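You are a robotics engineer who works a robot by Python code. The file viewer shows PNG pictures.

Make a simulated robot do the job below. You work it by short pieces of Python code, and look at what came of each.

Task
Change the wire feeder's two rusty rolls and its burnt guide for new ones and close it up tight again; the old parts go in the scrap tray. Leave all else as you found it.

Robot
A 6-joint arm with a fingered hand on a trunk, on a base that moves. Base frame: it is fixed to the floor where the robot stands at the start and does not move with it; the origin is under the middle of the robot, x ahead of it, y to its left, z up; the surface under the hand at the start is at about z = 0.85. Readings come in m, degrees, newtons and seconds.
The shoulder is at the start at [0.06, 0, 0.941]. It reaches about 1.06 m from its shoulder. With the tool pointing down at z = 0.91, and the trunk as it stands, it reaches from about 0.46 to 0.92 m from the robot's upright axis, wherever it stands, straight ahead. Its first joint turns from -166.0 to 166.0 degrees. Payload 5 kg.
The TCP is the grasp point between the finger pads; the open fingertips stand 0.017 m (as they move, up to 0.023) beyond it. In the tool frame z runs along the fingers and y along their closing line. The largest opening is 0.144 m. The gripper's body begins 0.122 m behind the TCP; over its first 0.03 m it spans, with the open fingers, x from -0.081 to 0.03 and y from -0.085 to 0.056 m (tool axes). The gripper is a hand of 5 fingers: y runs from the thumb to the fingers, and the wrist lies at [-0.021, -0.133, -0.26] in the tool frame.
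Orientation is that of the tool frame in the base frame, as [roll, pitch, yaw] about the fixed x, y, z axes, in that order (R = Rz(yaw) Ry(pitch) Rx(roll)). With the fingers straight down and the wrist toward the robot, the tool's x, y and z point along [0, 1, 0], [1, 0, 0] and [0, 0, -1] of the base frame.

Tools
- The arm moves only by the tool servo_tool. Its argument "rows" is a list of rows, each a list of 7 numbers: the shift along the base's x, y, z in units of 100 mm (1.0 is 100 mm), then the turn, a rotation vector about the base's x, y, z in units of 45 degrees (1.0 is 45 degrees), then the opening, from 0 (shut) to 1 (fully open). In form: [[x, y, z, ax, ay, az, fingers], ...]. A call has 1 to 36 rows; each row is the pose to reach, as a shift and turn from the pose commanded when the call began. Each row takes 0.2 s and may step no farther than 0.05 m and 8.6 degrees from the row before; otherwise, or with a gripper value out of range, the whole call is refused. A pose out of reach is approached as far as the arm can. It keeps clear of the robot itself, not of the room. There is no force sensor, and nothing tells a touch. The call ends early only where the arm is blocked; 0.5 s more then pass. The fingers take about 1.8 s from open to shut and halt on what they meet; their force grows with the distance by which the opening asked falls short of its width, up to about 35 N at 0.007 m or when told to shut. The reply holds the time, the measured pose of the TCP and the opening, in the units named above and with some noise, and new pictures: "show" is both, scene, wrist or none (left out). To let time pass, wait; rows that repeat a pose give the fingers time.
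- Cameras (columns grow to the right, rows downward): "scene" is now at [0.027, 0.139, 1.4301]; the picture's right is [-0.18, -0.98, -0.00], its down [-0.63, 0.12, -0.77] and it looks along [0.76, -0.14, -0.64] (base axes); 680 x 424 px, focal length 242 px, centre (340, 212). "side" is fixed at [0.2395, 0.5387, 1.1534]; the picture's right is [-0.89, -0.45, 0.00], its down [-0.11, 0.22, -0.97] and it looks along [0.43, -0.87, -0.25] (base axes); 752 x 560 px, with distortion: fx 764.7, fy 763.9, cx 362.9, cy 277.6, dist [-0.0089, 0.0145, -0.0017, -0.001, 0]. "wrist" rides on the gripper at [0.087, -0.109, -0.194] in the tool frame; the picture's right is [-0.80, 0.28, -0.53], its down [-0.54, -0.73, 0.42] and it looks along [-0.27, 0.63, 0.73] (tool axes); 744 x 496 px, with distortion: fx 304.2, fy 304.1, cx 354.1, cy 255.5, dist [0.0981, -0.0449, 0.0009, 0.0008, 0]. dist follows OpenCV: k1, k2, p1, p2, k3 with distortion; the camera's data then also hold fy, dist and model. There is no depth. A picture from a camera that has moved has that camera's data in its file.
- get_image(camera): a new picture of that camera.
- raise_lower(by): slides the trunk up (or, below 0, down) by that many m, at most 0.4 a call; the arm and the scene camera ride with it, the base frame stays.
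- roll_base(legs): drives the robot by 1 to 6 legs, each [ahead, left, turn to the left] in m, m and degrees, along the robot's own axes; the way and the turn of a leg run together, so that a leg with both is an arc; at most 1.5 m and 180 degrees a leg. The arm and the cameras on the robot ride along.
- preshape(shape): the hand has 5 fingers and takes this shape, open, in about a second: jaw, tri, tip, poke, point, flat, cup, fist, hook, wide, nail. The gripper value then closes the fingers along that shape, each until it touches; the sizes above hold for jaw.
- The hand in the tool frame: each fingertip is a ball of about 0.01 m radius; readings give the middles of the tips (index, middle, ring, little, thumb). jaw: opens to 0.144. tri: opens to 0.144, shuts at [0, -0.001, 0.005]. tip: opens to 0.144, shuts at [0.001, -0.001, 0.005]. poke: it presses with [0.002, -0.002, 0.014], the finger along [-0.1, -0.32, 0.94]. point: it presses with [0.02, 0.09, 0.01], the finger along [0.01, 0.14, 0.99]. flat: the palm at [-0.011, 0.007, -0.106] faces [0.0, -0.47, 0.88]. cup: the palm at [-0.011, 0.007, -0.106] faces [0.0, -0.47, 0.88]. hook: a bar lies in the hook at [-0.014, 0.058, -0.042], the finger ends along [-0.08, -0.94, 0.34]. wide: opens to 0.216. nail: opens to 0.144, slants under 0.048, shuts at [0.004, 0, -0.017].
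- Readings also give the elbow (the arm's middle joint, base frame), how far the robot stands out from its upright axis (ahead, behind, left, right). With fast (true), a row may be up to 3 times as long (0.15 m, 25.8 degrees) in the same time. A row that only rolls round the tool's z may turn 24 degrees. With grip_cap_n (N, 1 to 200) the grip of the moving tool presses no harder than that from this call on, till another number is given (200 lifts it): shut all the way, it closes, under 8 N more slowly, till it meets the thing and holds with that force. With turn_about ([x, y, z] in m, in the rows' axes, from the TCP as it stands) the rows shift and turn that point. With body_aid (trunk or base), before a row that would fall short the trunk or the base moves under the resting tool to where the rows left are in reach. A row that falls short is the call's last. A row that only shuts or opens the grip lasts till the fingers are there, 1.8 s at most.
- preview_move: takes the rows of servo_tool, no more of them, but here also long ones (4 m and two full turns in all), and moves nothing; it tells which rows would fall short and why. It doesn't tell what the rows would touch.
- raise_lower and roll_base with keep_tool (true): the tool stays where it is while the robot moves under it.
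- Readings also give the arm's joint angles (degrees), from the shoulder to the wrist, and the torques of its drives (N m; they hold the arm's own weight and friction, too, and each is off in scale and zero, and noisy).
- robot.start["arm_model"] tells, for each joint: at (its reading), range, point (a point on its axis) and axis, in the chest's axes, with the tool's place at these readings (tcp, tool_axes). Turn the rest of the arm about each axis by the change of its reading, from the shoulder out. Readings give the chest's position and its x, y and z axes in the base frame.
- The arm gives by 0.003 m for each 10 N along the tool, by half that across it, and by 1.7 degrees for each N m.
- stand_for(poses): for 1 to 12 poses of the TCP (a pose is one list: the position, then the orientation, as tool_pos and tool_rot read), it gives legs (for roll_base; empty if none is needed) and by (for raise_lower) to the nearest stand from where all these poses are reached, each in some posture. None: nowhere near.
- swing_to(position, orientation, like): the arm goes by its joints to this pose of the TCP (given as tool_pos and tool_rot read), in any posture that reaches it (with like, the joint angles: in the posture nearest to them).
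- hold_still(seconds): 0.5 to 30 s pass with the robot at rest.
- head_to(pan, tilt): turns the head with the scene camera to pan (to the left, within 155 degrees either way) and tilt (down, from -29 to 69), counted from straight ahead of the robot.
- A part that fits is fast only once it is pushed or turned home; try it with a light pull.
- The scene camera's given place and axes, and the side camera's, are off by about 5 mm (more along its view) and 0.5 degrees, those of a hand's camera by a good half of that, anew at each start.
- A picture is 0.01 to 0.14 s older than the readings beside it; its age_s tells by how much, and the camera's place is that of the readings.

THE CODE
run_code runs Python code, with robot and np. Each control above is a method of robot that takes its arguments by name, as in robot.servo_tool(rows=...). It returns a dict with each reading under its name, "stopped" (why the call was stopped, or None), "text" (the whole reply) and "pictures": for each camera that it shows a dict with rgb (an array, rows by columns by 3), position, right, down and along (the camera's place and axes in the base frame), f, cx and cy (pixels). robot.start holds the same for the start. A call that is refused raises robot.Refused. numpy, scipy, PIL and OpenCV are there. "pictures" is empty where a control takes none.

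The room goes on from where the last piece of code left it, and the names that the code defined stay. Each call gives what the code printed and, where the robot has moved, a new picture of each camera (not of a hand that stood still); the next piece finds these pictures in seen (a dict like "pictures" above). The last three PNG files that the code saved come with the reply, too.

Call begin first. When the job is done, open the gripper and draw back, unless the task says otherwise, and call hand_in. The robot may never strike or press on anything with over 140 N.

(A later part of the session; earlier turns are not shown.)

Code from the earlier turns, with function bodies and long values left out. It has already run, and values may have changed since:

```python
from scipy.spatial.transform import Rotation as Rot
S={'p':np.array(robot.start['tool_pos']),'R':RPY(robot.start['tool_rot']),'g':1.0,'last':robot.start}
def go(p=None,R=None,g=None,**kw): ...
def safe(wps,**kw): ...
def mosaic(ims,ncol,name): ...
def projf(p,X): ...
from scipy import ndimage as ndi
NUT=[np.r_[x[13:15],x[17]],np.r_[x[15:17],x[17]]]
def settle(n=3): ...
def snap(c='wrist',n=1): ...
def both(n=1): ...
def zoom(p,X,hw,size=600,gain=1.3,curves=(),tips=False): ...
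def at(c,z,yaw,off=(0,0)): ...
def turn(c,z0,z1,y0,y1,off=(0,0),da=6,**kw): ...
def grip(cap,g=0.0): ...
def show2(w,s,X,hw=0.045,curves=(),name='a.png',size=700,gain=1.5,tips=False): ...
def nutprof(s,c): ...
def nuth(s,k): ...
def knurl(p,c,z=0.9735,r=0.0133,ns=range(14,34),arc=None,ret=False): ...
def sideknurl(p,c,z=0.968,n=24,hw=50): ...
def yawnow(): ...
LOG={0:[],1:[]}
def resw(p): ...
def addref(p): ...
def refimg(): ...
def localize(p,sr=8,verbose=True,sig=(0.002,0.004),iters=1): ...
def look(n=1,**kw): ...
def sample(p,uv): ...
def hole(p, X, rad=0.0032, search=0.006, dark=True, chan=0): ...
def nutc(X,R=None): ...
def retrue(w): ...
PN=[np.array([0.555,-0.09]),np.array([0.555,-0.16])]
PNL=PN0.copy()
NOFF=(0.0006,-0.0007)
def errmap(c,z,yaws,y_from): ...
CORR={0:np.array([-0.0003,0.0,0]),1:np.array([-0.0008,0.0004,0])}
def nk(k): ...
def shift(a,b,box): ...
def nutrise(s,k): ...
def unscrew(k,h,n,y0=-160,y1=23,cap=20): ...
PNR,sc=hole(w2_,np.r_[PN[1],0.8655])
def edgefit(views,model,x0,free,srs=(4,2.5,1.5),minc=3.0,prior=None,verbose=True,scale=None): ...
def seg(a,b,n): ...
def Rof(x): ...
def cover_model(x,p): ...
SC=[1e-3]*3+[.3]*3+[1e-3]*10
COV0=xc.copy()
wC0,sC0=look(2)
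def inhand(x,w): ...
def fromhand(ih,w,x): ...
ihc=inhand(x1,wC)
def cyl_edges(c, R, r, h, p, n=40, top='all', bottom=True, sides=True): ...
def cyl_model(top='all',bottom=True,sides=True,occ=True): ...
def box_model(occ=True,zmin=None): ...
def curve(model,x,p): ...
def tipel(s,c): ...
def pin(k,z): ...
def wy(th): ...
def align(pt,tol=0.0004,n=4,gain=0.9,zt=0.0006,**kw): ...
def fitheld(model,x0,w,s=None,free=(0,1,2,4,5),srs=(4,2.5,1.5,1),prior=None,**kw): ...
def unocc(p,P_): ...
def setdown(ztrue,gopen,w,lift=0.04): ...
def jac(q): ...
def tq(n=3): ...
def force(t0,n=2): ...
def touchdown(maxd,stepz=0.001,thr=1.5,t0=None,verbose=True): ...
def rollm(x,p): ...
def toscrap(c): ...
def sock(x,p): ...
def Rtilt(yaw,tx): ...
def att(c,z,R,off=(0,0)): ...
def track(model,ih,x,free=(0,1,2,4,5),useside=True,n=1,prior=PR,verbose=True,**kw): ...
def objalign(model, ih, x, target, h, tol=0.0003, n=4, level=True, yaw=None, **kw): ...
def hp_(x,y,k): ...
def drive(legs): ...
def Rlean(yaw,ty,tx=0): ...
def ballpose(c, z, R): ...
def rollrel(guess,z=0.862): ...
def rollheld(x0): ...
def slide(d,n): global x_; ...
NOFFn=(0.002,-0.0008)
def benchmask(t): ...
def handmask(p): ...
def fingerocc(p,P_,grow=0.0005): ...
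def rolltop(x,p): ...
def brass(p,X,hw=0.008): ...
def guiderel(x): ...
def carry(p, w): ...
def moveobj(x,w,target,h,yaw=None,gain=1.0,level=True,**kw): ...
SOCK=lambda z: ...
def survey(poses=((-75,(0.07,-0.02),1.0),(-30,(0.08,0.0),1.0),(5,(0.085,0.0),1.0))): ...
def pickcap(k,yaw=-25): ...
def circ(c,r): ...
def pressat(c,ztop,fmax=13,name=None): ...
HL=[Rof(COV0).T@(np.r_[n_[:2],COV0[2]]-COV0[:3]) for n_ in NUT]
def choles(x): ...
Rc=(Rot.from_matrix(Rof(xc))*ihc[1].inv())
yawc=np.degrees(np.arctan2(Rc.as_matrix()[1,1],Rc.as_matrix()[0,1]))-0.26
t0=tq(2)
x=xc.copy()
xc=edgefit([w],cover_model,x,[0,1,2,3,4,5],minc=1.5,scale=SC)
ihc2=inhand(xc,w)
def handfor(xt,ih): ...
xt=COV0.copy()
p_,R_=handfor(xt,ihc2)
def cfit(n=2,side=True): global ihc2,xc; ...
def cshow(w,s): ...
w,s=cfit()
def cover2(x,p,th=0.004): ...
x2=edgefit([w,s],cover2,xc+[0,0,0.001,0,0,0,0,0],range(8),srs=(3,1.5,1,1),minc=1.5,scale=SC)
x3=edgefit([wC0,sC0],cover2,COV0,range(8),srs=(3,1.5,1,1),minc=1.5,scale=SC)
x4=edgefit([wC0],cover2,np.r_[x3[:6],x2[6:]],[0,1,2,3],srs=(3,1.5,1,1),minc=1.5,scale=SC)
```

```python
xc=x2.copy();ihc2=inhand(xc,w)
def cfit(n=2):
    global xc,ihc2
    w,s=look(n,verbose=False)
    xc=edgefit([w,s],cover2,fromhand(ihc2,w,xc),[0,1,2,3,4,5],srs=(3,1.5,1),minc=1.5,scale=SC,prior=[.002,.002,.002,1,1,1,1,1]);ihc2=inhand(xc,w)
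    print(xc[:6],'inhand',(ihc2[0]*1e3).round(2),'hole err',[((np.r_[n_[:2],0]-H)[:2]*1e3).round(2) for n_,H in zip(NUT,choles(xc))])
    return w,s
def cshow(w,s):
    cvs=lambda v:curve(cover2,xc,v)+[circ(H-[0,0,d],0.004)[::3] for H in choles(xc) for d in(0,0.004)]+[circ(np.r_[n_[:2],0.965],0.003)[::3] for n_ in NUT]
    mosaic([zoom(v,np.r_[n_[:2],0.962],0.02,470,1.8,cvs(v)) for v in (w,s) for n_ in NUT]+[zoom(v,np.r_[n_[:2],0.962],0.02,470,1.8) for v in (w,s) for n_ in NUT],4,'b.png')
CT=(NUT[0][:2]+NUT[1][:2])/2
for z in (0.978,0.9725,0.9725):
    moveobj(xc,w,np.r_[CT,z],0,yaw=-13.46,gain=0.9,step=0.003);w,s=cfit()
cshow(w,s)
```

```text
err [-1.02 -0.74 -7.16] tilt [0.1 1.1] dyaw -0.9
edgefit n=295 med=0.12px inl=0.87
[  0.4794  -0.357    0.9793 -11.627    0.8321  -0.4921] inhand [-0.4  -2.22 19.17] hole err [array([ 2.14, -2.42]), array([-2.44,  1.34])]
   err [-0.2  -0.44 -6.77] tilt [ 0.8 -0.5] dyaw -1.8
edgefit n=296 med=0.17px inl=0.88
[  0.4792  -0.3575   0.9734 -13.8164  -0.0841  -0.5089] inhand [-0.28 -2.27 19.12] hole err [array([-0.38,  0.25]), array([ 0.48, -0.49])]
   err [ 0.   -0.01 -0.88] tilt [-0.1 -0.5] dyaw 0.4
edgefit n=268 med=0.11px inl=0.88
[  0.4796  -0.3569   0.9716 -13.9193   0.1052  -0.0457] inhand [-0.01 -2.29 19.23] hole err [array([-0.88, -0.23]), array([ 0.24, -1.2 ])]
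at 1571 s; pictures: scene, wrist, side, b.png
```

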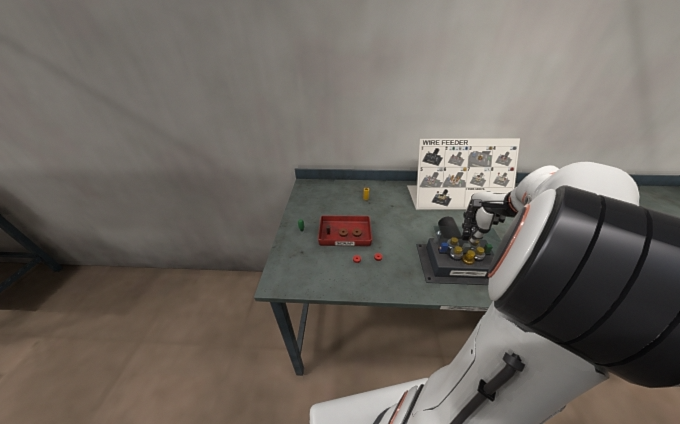

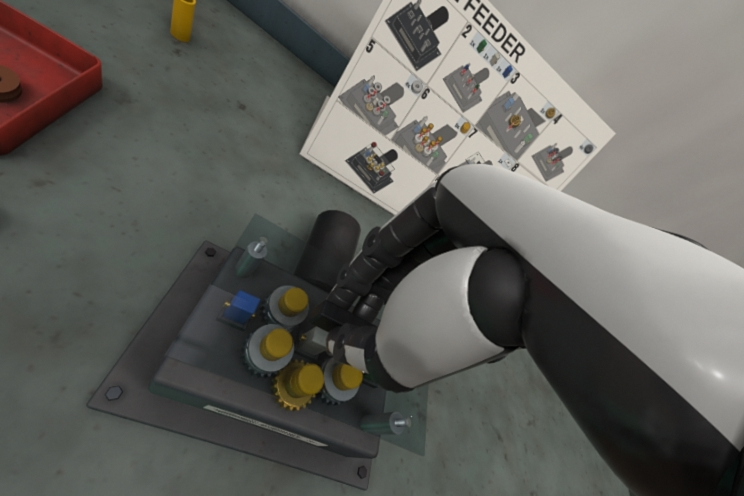

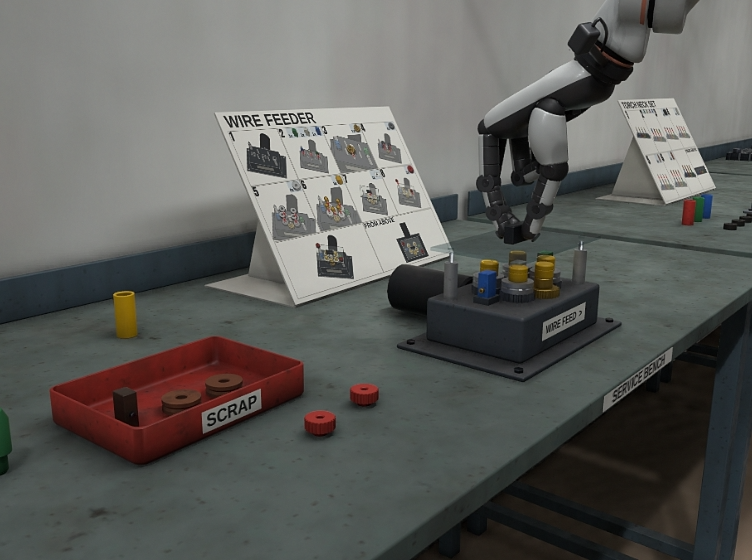

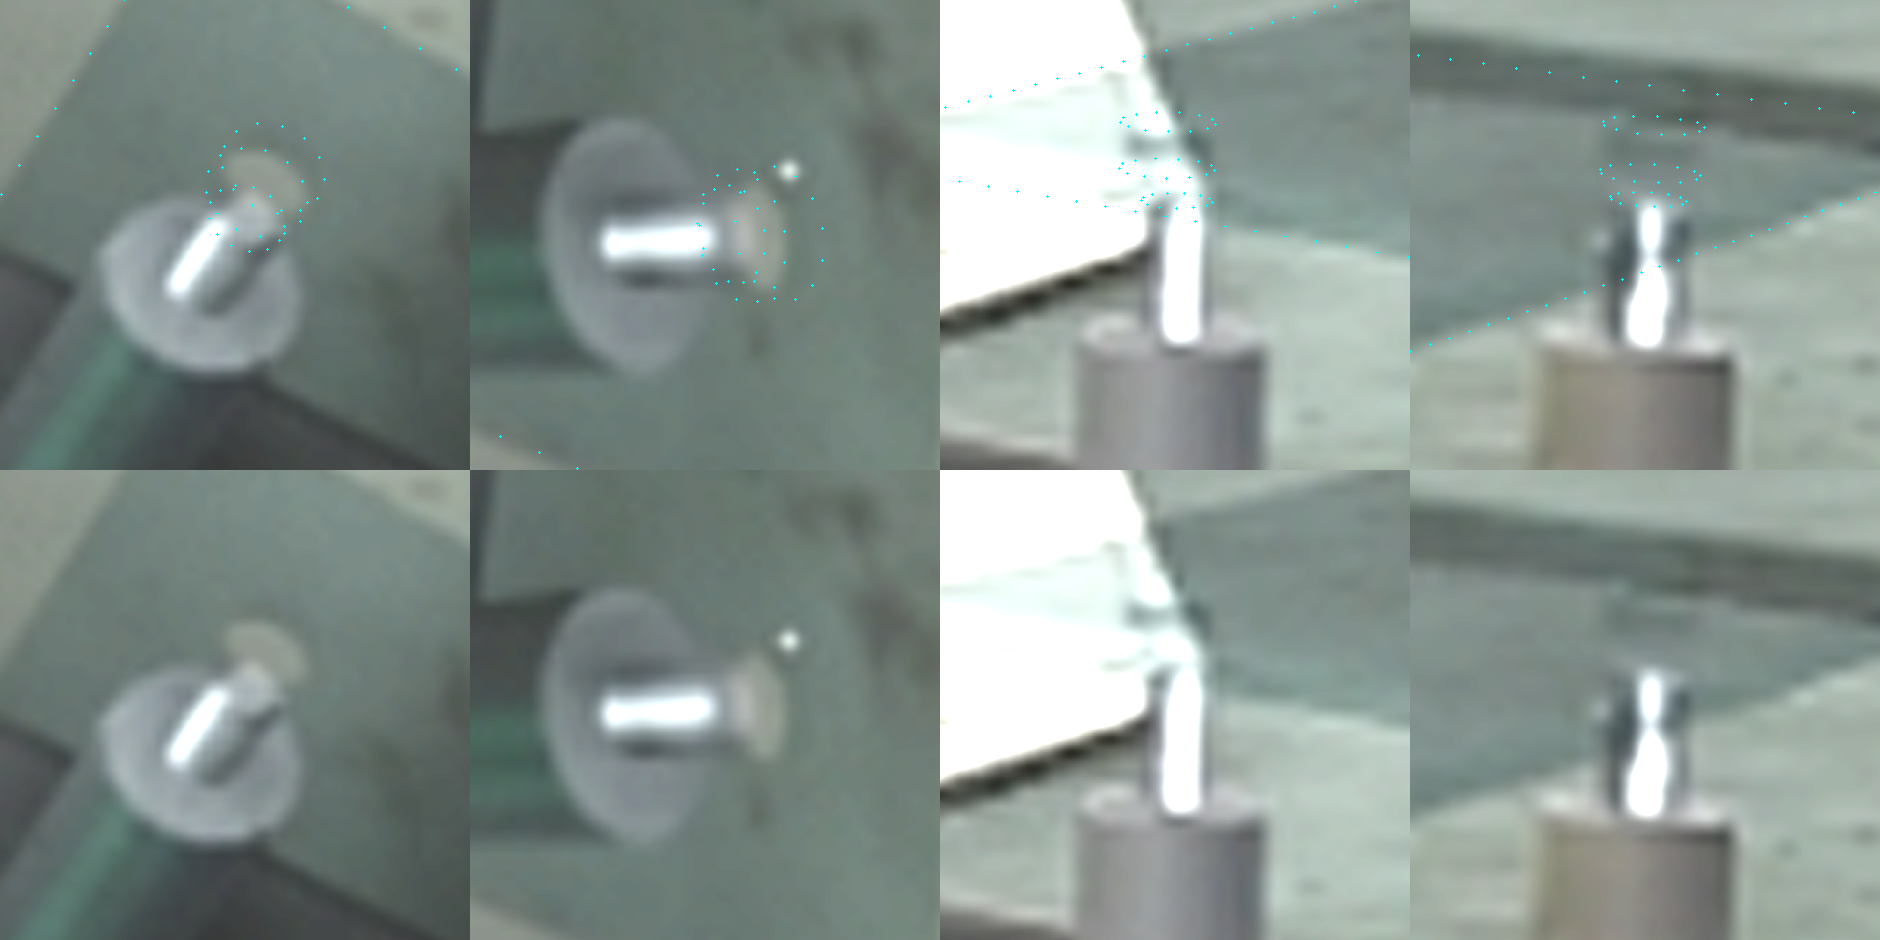

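```python
for i in range(4):
    moveobj(xc,w,np.r_[CT,0.9708],0,yaw=xc[3]+0.7*(-13.46-xc[3]),gain=0.7,level=False,step=0.003);settle(1);w,s=cfit()
    e=max(np.linalg.norm((np.r_[n_[:2],0]-H)[:2]) for n_,H in zip(NUT,choles(xc)))
    if e<0.0006:break
t0=tq(2);d,f=touchdown(0.006,0.001,1.2,t0);w,s=cfit();cshow(w,s)
```

```text
err [-0.36 -0.61 -0.79] tilt [ 0.1 -0. ] dyaw 0.3
edgefit n=275 med=0.11px inl=0.85
[  0.4789  -0.3575   0.9705 -13.9356   0.1142  -0.0831] inhand [-0.07 -2.29 19.27] hole err [array([-0.18,  0.41]), array([ 0.98, -0.59])]
   err [0.35 0.02 0.3 ] tilt [ 0.1 -0.1] dyaw 0.3
edgefit n=264 med=0.11px inl=0.87
[  0.4793  -0.358    0.9714 -13.4468   0.127   -0.0583] inhand [-0.09 -2.23 19.3 ] hole err [array([-0.07,  0.45]), array([-0.11,  0.49])]
[(1.0, [0.2, -0.2, -0.3]), (2.0, [-0.1, -0.1, 0.2]), (3.0, [0.6, -0.2, 0.4]), (4.0, [0.4, -0.5, 0.7]), (5.0, [-0.2, -0.0, 0.1]), (6.0, [0.2, -0.6, 0.2])]
edgefit n=283 med=0.10px inl=0.90
[  0.4791  -0.3569   0.9653 -13.8754   0.3017  -0.6801] inhand [ 0.08 -2.21 18.99] hole err [array([-0.33, -0.21]), array([ 0.67, -1.09])]
at 1581 s; pictures: scene, wrist, side, b.png
```

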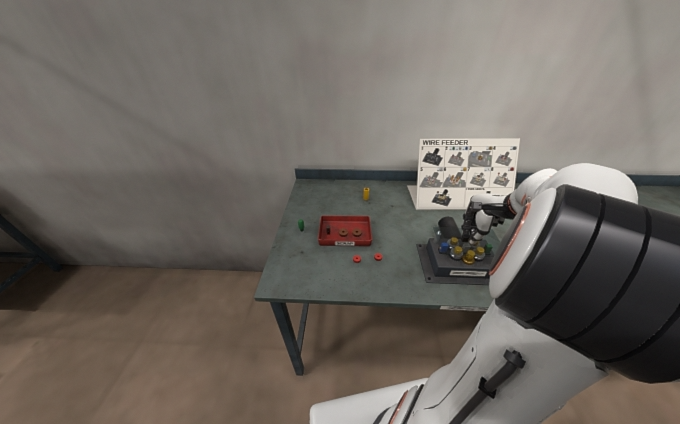

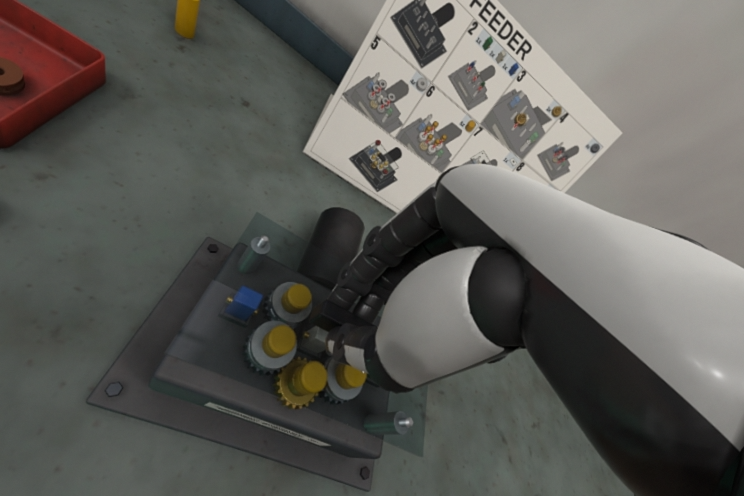

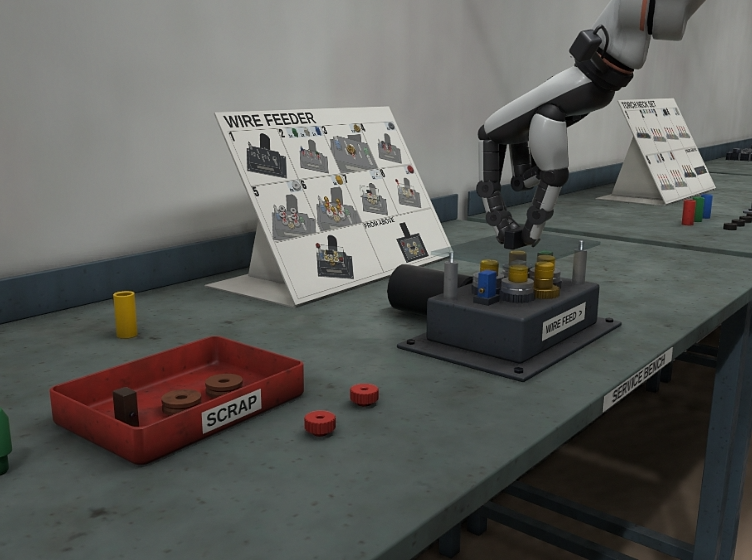

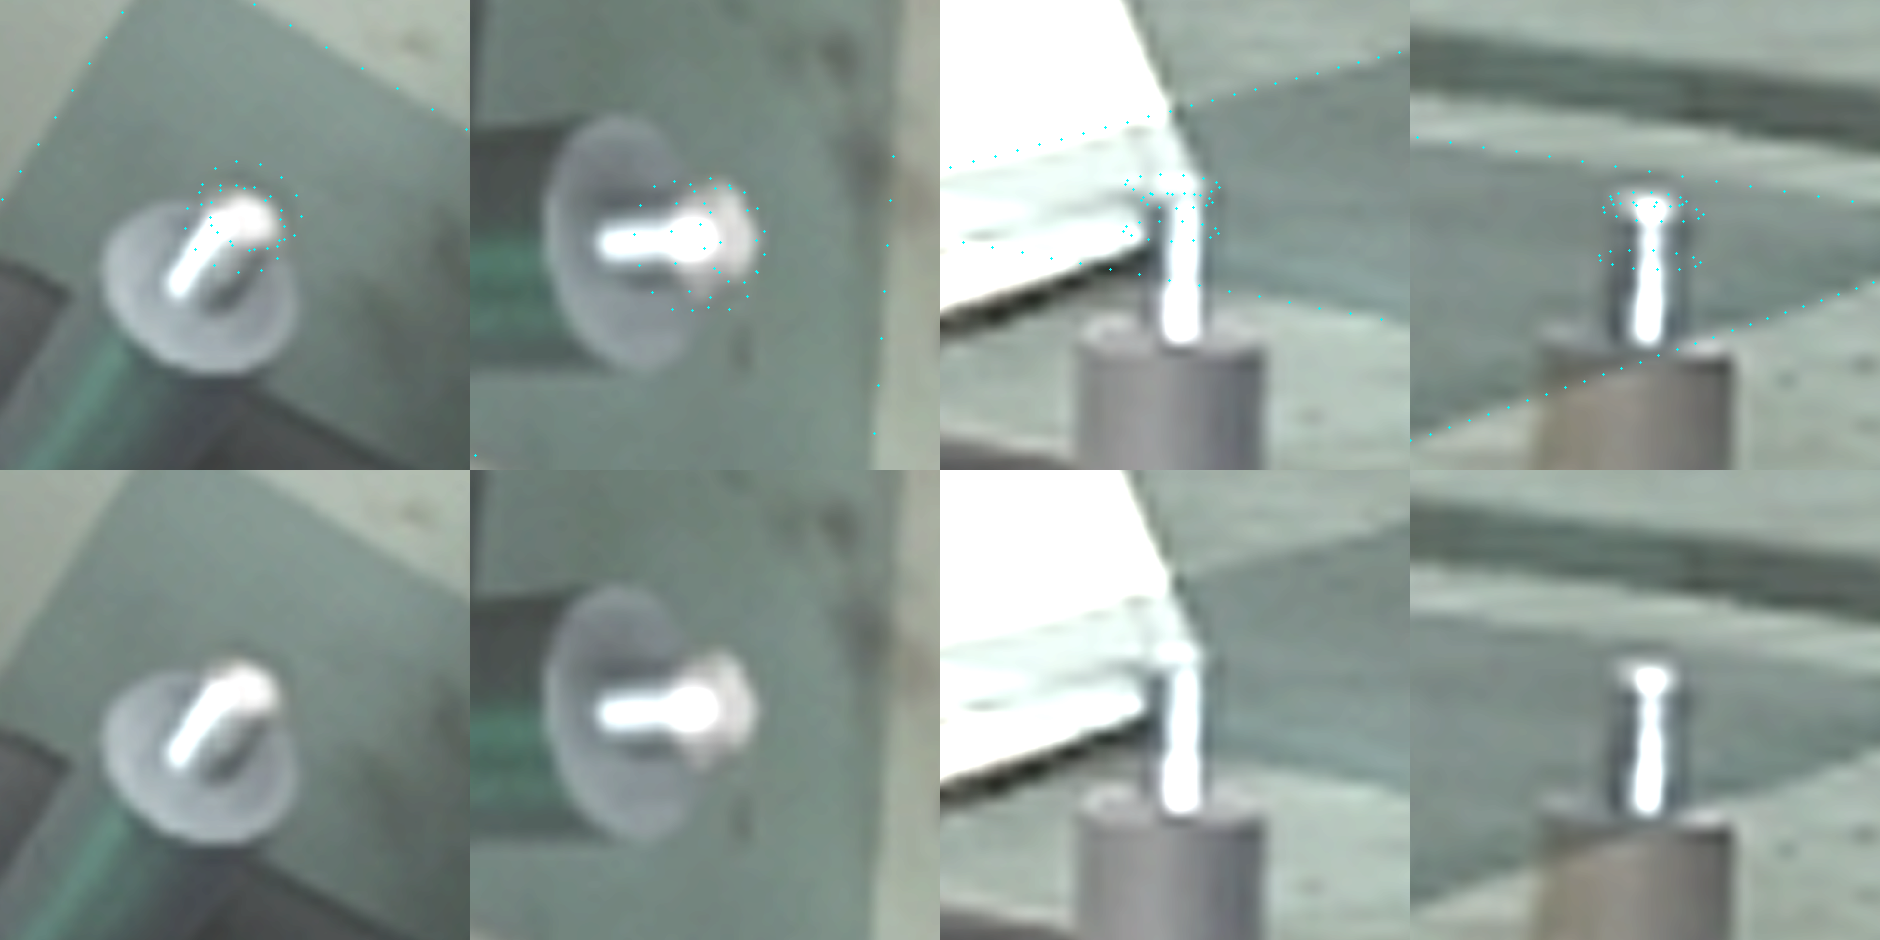

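```python
go(S['p']+[0.0001,-0.0003,0],quiet=True)
d,f=touchdown(0.012,0.001,3.0,t0);w,s=cfit();cshow(w,s)
```

```text
[(1.0, [0.3, -0.3, 0.0]), (2.0, [0.1, -0.4, -0.2]), (3.0, [0.3, -0.6, -0.1]), (4.0, [0.0, 0.0, 0.3]), (5.0, [0.3, -0.6, -0.3]), (6.0, [0.2, -0.8, -0.2]), (7.0, [0.2, -0.2, 0.1]), (8.0, [0.4, -0.4, 0.5]), (9.0, [0.1, -0.0, 2.3]), (10.0, [1.5, 0.2, 4.2])]
edgefit n=289 med=0.12px inl=0.87
[  0.4795  -0.3574   0.9575 -13.8477  -0.0395  -0.1448] inhand [ 0.48 -2.32 18.81] hole err [array([-0.76,  0.25]), array([ 0.18, -0.56])]
at 1593 s; pictures: scene, wrist, side, b.png
```

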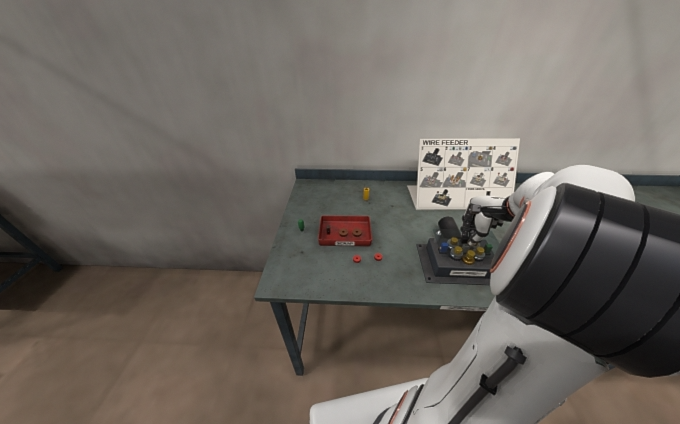

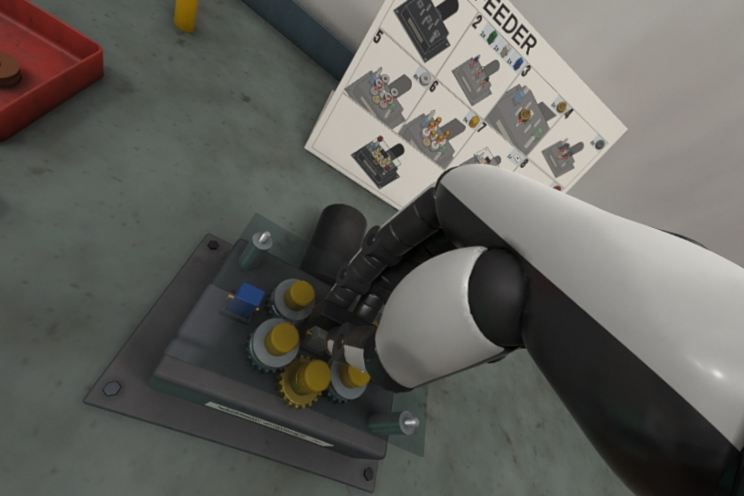

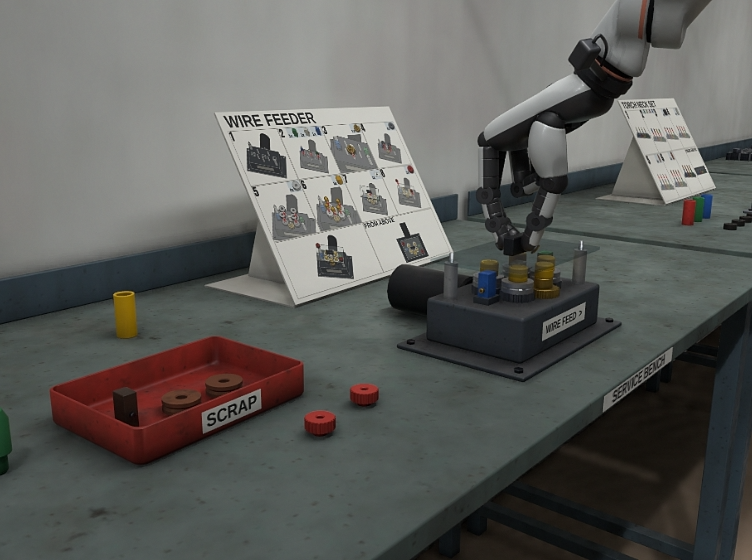

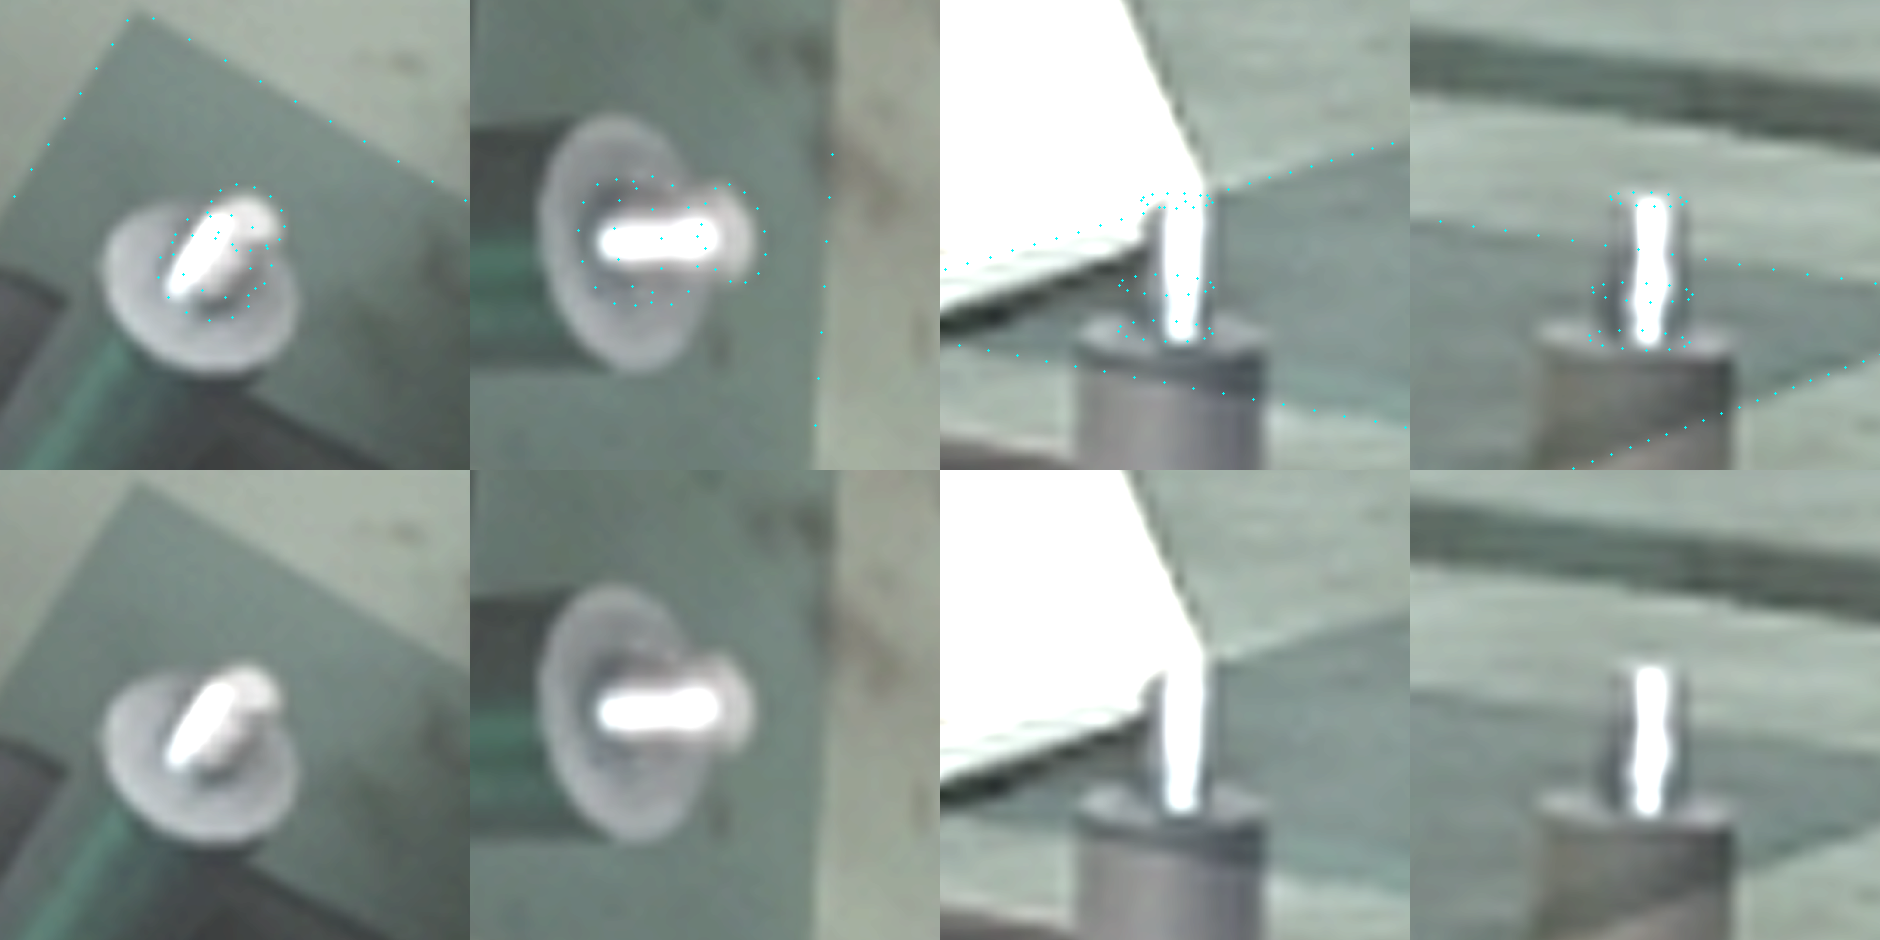

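```python
go(S['p']+[0,0,0.0012],quiet=True);go(g=0.22,quiet=True);settle(3)
go(S['p']+[0,0,0.04],step=0.008,quiet=True)
w,s=look(2)
xc=edgefit([w,s],cover2,xc,[0,1,2,3,4,5],srs=(3,1.5,1),minc=1.5,scale=SC);print(xc)
print(CORR,NOFF,NOFFn if 'NOFFn' in globals() else None,LOG,PN)
p_,R_=at(PNL[:2],0.915,0,NOFF)
safe([(np.r_[S['p'][:2],1.04],None,0.3),(np.r_[p_[:2],1.04],R_,None),(p_,R_,None)],quiet=True)
w,s=look(2)
for P_ in (PNL,PNR):
    c_,q=hole(w,P_);print(c_,q)
show2(w,s,PNL,0.05,nutc(PNL),tips=True)
```

```text
loc n=281 res=0.08px true-read [-0.  -0.2  0.6] true-cmd [ 0.6  0.7 -0.5] [ 0.22 -0.27 -0.05]
edgefit n=326 med=0.13px inl=0.89
[  0.4791  -0.3573   0.9575 -13.962   -0.0592  -0.169    0.0983   0.0596]
{0: array([-0.0003,  0.    ,  0.    ]), 1: array([-0.0008,  0.0004,  0.    ])} (0.0006, -0.0007) (0.002, -0.0008) {0: [np.float64(0.001925), np.float64(0.00245), np.float64(0.002925), np.float64(0.00335), np.float64(0.0039250000000000005), np.float64(0.00445)], 1: [np.float64(0.000665), np.float64(0.001315), np.float64(0.00184), np.float64(0.002365), np.float64(0.00284), np.float64(0.00344), np.float64(0.003765), np.float64(0.004265), np.float64(0.0047150000000000004)]} [array([ 0.555, -0.09 ]), array([ 0.562, -0.015])]
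loc n=235 res=0.09px true-read [-2.8  2.4  0.1] true-cmd [-1.7  0.7 -0.4] [0.29 0.08 0.01]
[ 0.5519 -0.0881  0.8655] 50.62409973144531
[ 0.5576 -0.0117  0.8655] 54.8352165222168
at 1603 s; pictures: scene, wrist, side, a.png
```

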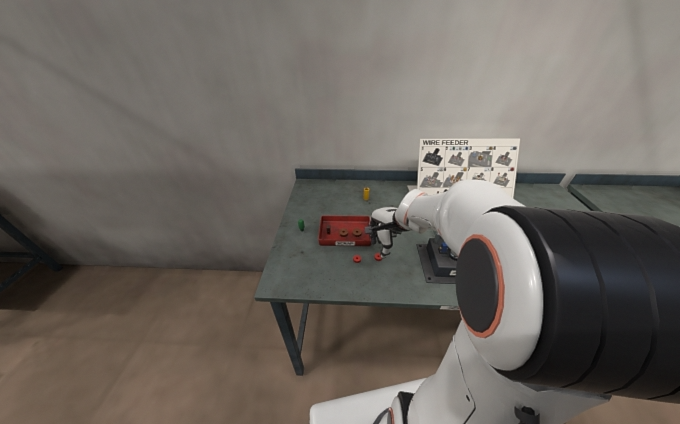

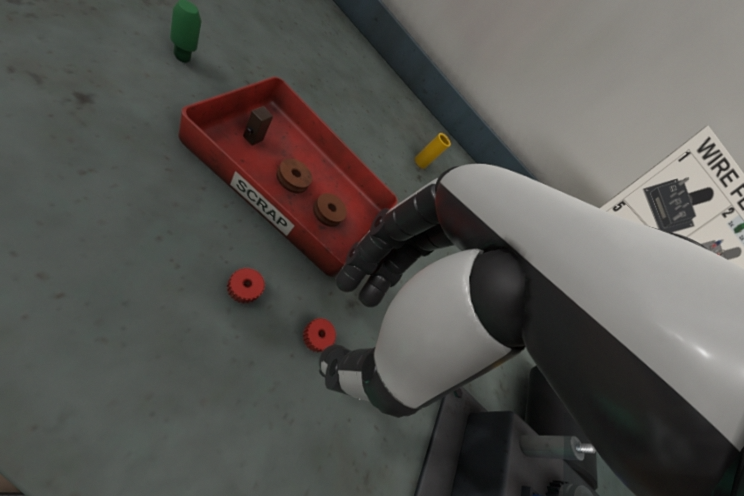

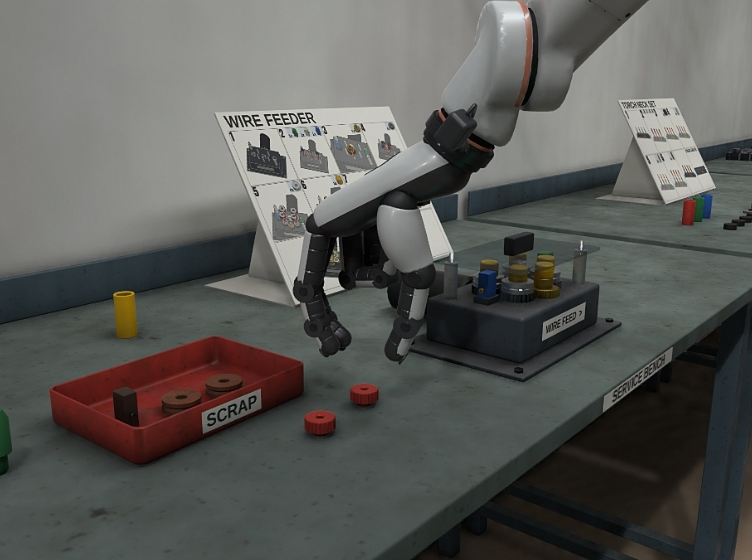

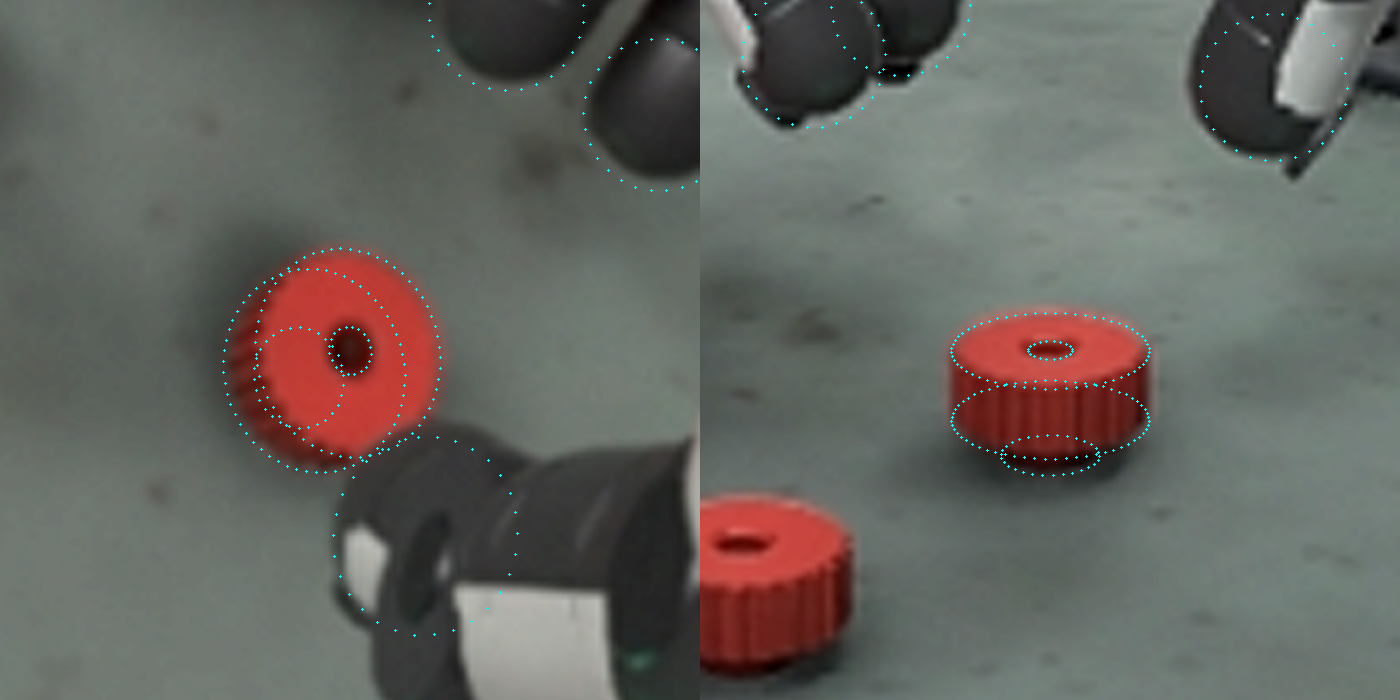

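```python
NUTM=cyl_model('all',True,True)
def picknut(PN_,w,yaw=0):
    p_,R_=at(PN_[:2],0.875,yaw,NOFF)
    go(S['p']+p_-w['tp'],R_,0.28,step=0.008,quiet=True);w,s=align(p_,n=4,tol=0.0005)
    t0=tq(2);go(S['p']-[0,0,0.004],quiet=True);d,f=touchdown(0.003,0.001,1.2,t0)
    if f[2]>1.2:go(S['p']+[0,0,0.001],quiet=True)
    w,s=look();print(w['tp']);grip(20)
    go(S['p']+[0,0,0.008],step=0.002,quiet=True)
    w,s=look(2);x=np.r_[PN_[:2],PN_[2]+0.0075,0,0,0,0.0137,0.0105]
    x=edgefit([w,s],NUTM,x,(0,1,2,4,5),srs=(3,2,1),scale=SC,prior=[.003]*3+[1,2,2,1,1]);ih=inhand(x,w);print(x,ih[0])
    return w,s,x,ih
w,s,xn,ihn=picknut(PNL,w)
c_,q=hole(w,xn[:3]);print(c_,q)
show2(w,s,xn[:3],0.035,curve(NUTM,xn,s)+[circ(xn[:3],0.0032)])
```

```text
align err [ 0.06 -0.5   0.88]
align err [ 0.07  0.19 -0.12]
[(1.0, [0.8, 0.1, -0.9]), (2.0, [0.3, -0.1, -0.4]), (3.0, [0.7, -0.0, -0.7])]
loc n=167 res=0.09px true-read [-2.3  1.8 -1.4] true-cmd [-1.   0.9 -0.7] [ 0.33  0.05 -0.  ]
[ 0.5533 -0.089   0.8684]
grip w 0.018 tips [0.0128, 0.0165, 0.0054] [-0.0123, 0.0156, 0.0047] [0.0007, -0.0211, 0.0027]
loc n=181 res=0.08px true-read [-2.2  2.  -0.6] true-cmd [-1.5  1.6  0.1] [0.29 0.07 0.01]
edgefit n=66 med=0.18px inl=0.97
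[ 0.5535 -0.0874  0.8748  0.      0.2159  1.0249  0.0137  0.0105] [0.0009 0.0008 0.0024]
[ 0.5531 -0.0869  0.8748] 33.686912536621094
at 1615 s; pictures: scene, wrist, side, a.png
```

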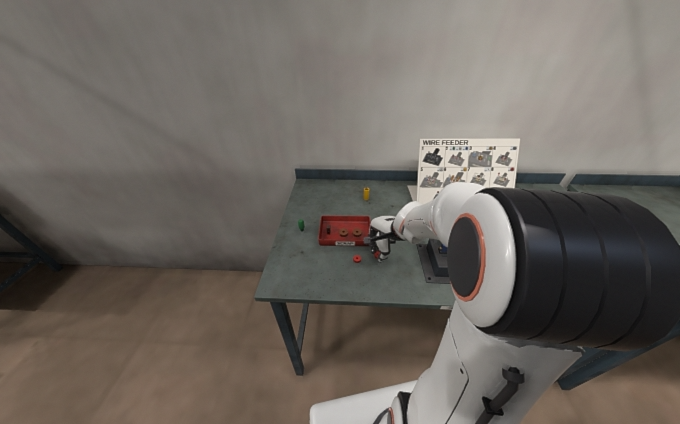

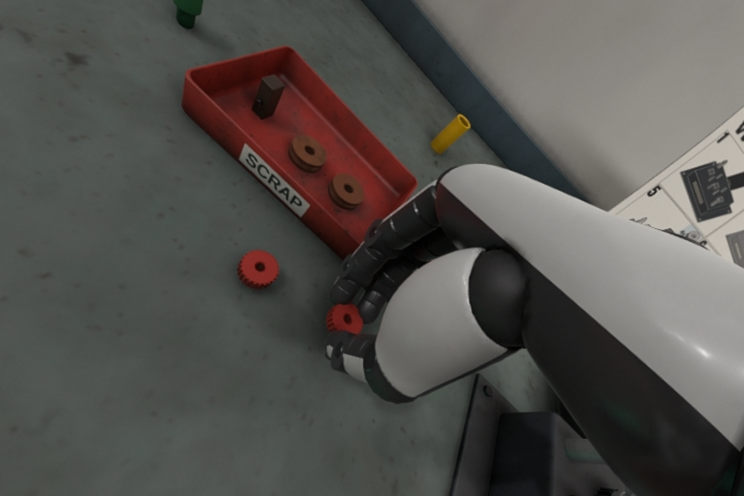

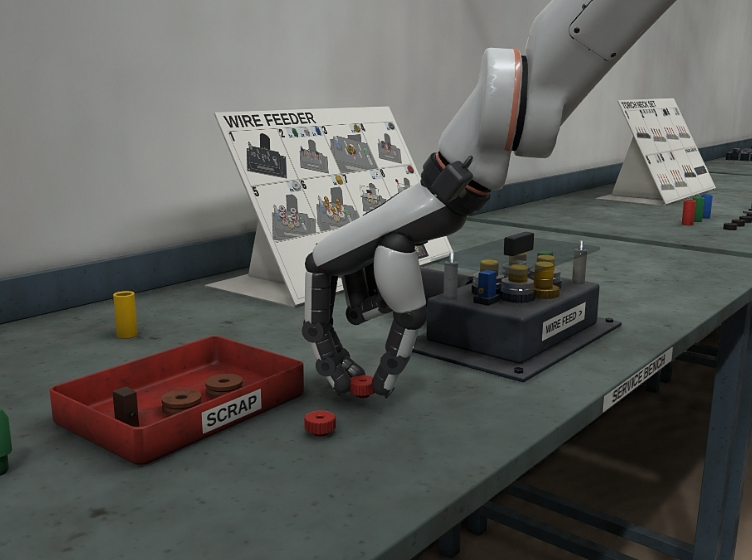

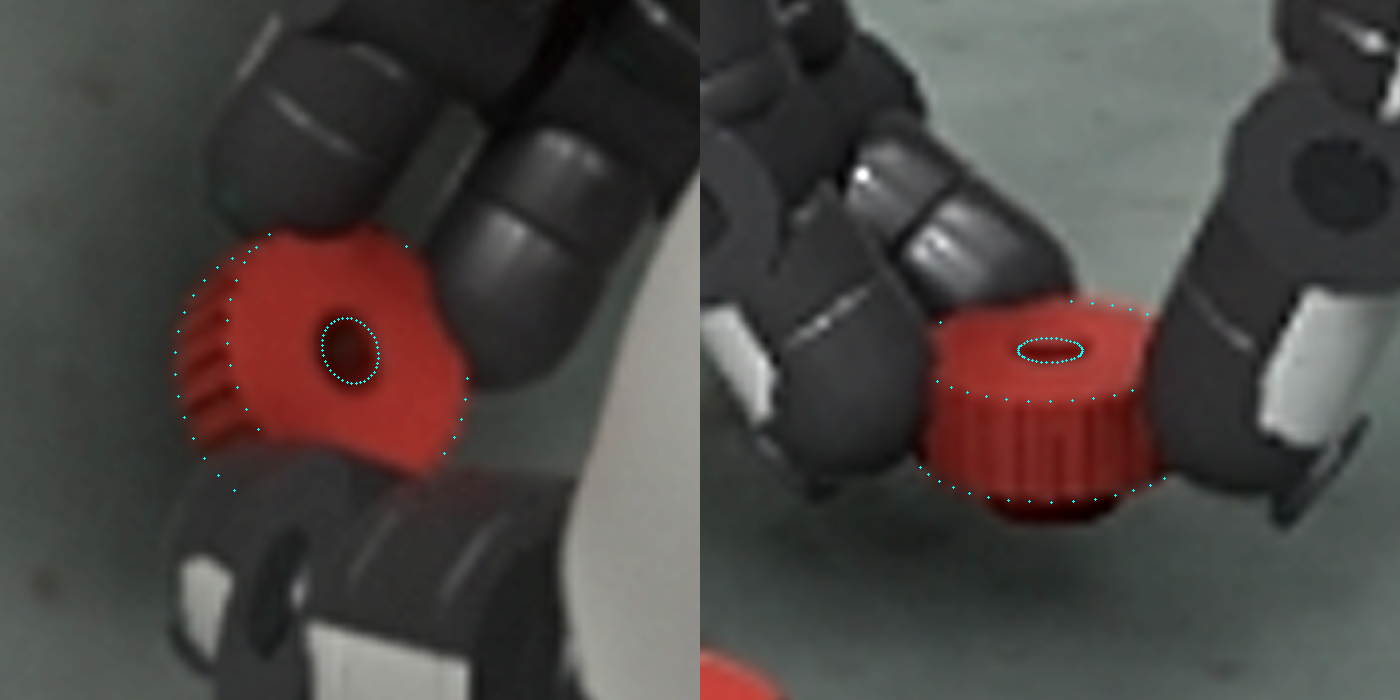

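```python
def nuttri(w,s,X):
    # the bore's centre from both cameras
    c1,q1=hole(w,X,0.0032,0.003)
    # side view: match a thin dark ellipse, by shifting in the picture's plane
    best=None
    a=np.linspace(0,2*np.pi,24,endpoint=False);ci=np.c_[np.cos(a),np.sin(a),0*a]
    rt=np.array([s['right'][0],s['right'][1],0]);rt/=np.linalg.norm(rt)
    red=s['rgb'][...,0].astype('f4')
    def sm(P_):uv=projf(s,P_);return ndi.map_coordinates(red,[uv[:,1],uv[:,0]],order=1).mean()
    for du in np.arange(-0.002,0.0021,0.0001):
        for dz in np.arange(-0.0015,0.0016,0.0001):
            C=X+du*rt+[0,0,dz];v=sm(np.r_[C+ci*0.001,C+ci*0.0022])-sm(np.r_[C+ci*0.0055,C+ci*0.007])
            if best is None or v<best[0]:best=(v,C)
    A=np.zeros((3,3));b=np.zeros(3)
    for o_,C in ((w['position'],c1),(s['position'],best[1])):
        d=(C-o_)/np.linalg.norm(C-o_);M=np.eye(3)-np.outer(d,d);A+=M;b+=M@o_
    return np.linalg.solve(A,b)
T=nuttri(w,s,xn[:3]);print(T,w['tR'].inv().apply(T-w['tp']))
def nutover(k,ih):
    p_,R_=at(NUT[k][:2],1.0,23,ih[0][:2])
    safe([(np.r_[S['p'][:2],0.90],None,None)],step=0.01,quiet=True)
    safe([(np.r_[S['p'][:2],1.04],None,None),(np.r_[p_[:2],1.04],R_,None),(p_,R_,None)],quiet=True)
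nutover(0,ihn)
def ntrack():
    global xn,ihn
    w,s=look(2,verbose=False)
    xn=edgefit([w,s],NUTM,fromhand(ihn,w,xn),(0,1,2,4,5),srs=(3,2,1),scale=SC,prior=[.002]*3+[1,1,1,1,1],verbose=False);ihn=inhand(xn,w)
    T=nuttri(w,s,xn[:3]);print('fit',xn[[0,1,2,4,5]],'bore',T,'inhand',(w['tR'].inv().apply(T-w['tp'])*1e3).round(2))
    return w,s,T
w,s,T=ntrack()
show2(w,s,np.r_[NUT[0][:2],0.975],0.04,curve(NUTM,xn,s)+[circ(T,0.0032)[::2],circ(np.r_[NUT[0][:2],0.965],0.003)[::2]])
```

```text
[ 0.5531 -0.0868  0.8749] [0.0015 0.0003 0.0023]
fit [ 0.5389 -0.2871  0.9972 -2.2936 -0.6247] bore [ 0.5378 -0.2871  0.9974] inhand [ 1.57 -0.18  2.12]
at 1620 s; pictures: scene, wrist, side, a.png
```

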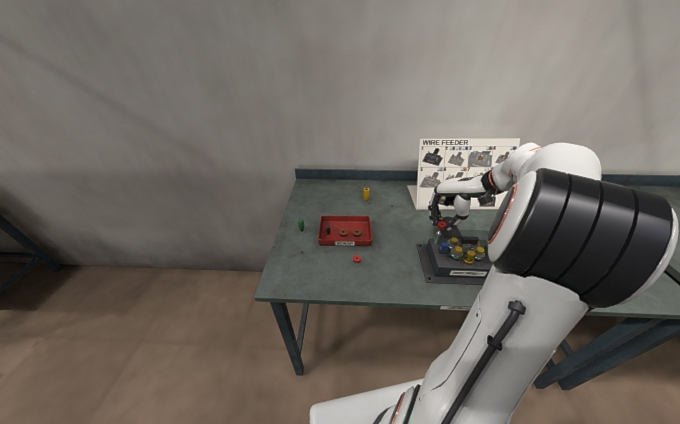

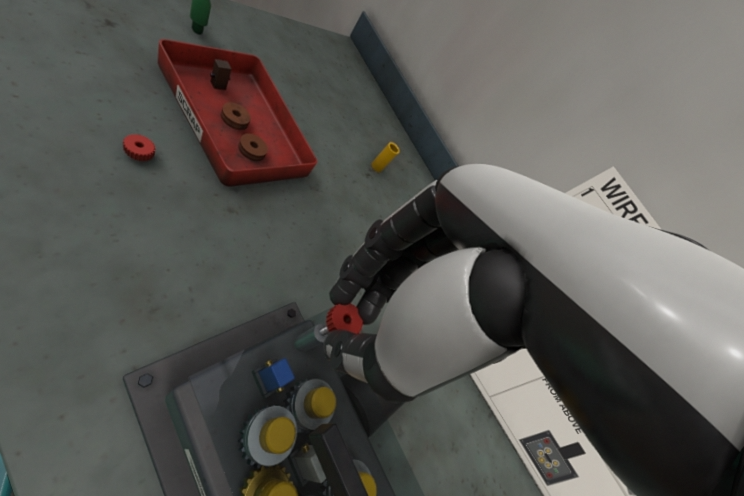

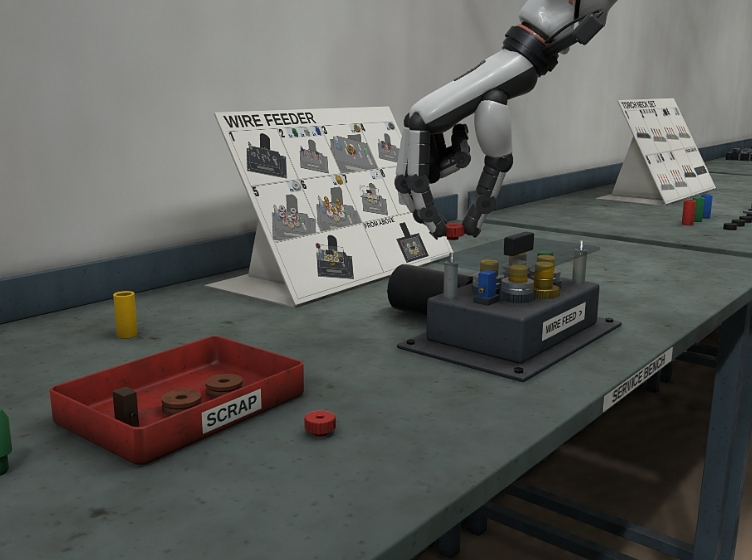

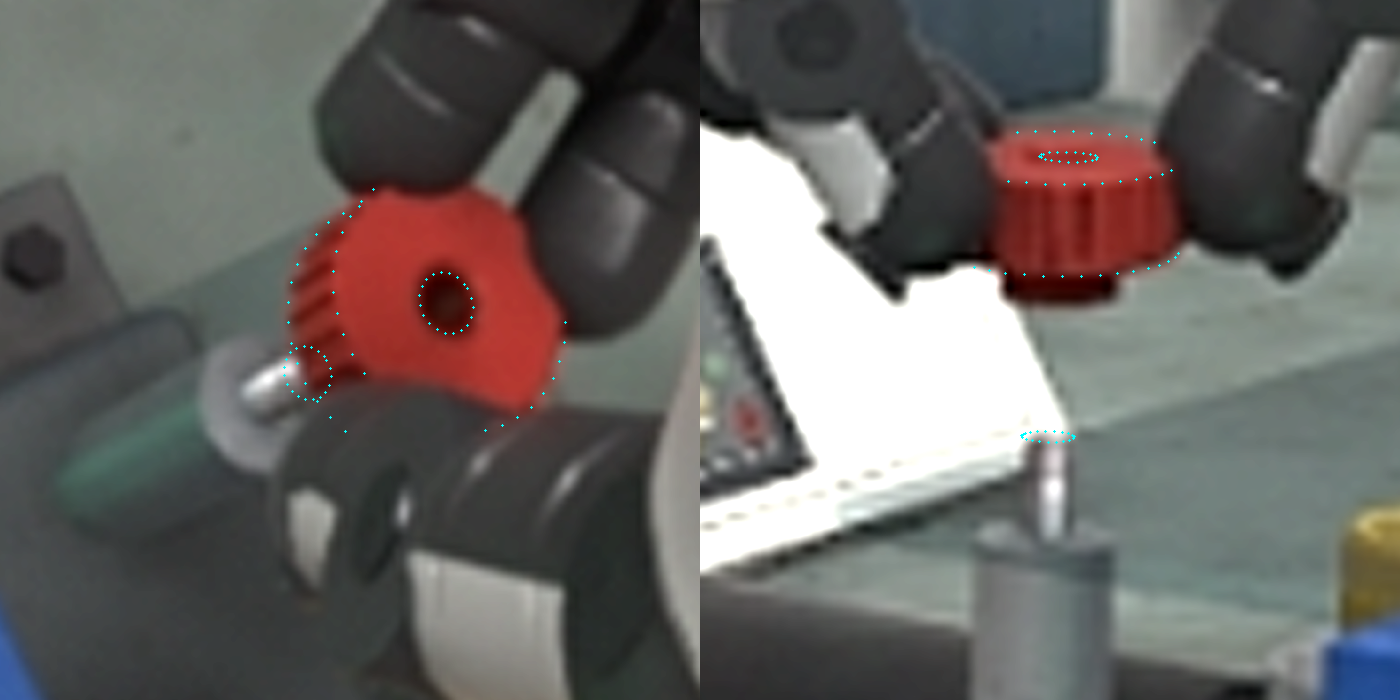

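```python
STUD={0:np.array([0.5390,-0.2872]),1:np.array([0.4190,-0.4277])}
def nalign(k,z,T,n=5):
    for i in range(n):
        e=np.r_[STUD[k],z]-T
        if i>0 and np.linalg.norm(e[:2])<0.00035 and abs(e[2])<0.0008:break
        go(S['p']+e*(1 if i==0 else 0.7),step=0.004,quiet=True);w,s,T=ntrack()
    return w,s,T
w,s,T=nalign(0,0.9835,T)
show2(w,s,np.r_[NUT[0][:2],0.970],0.03,[circ(T,0.0032)[::2],circ(np.r_[STUD[0],0.965],0.003)[::2],circ(T-[0,0,0.016],0.0065)])
```

```text
fit [ 0.5408 -0.2871  0.9836 -0.9266 -0.3376] bore [ 0.5402 -0.2871  0.9832] inhand [1.09 0.37 2.88]
fit [ 0.5406 -0.2876  0.9837 -0.784  -0.1862] bore [ 0.539  -0.2873  0.9843] inhand [ 1.63 -0.37  1.95]
fit [ 0.5403 -0.288   0.983  -0.807   0.5863] bore [ 0.5395 -0.2876  0.9831] inhand [1.41 0.31 2.29]
fit [ 0.5401 -0.2873  0.9831 -0.5593  1.1578] bore [ 0.5391 -0.2869  0.9833] inhand [1.54 0.06 2.23]
at 1624 s; pictures: scene, wrist, side, a.png
```

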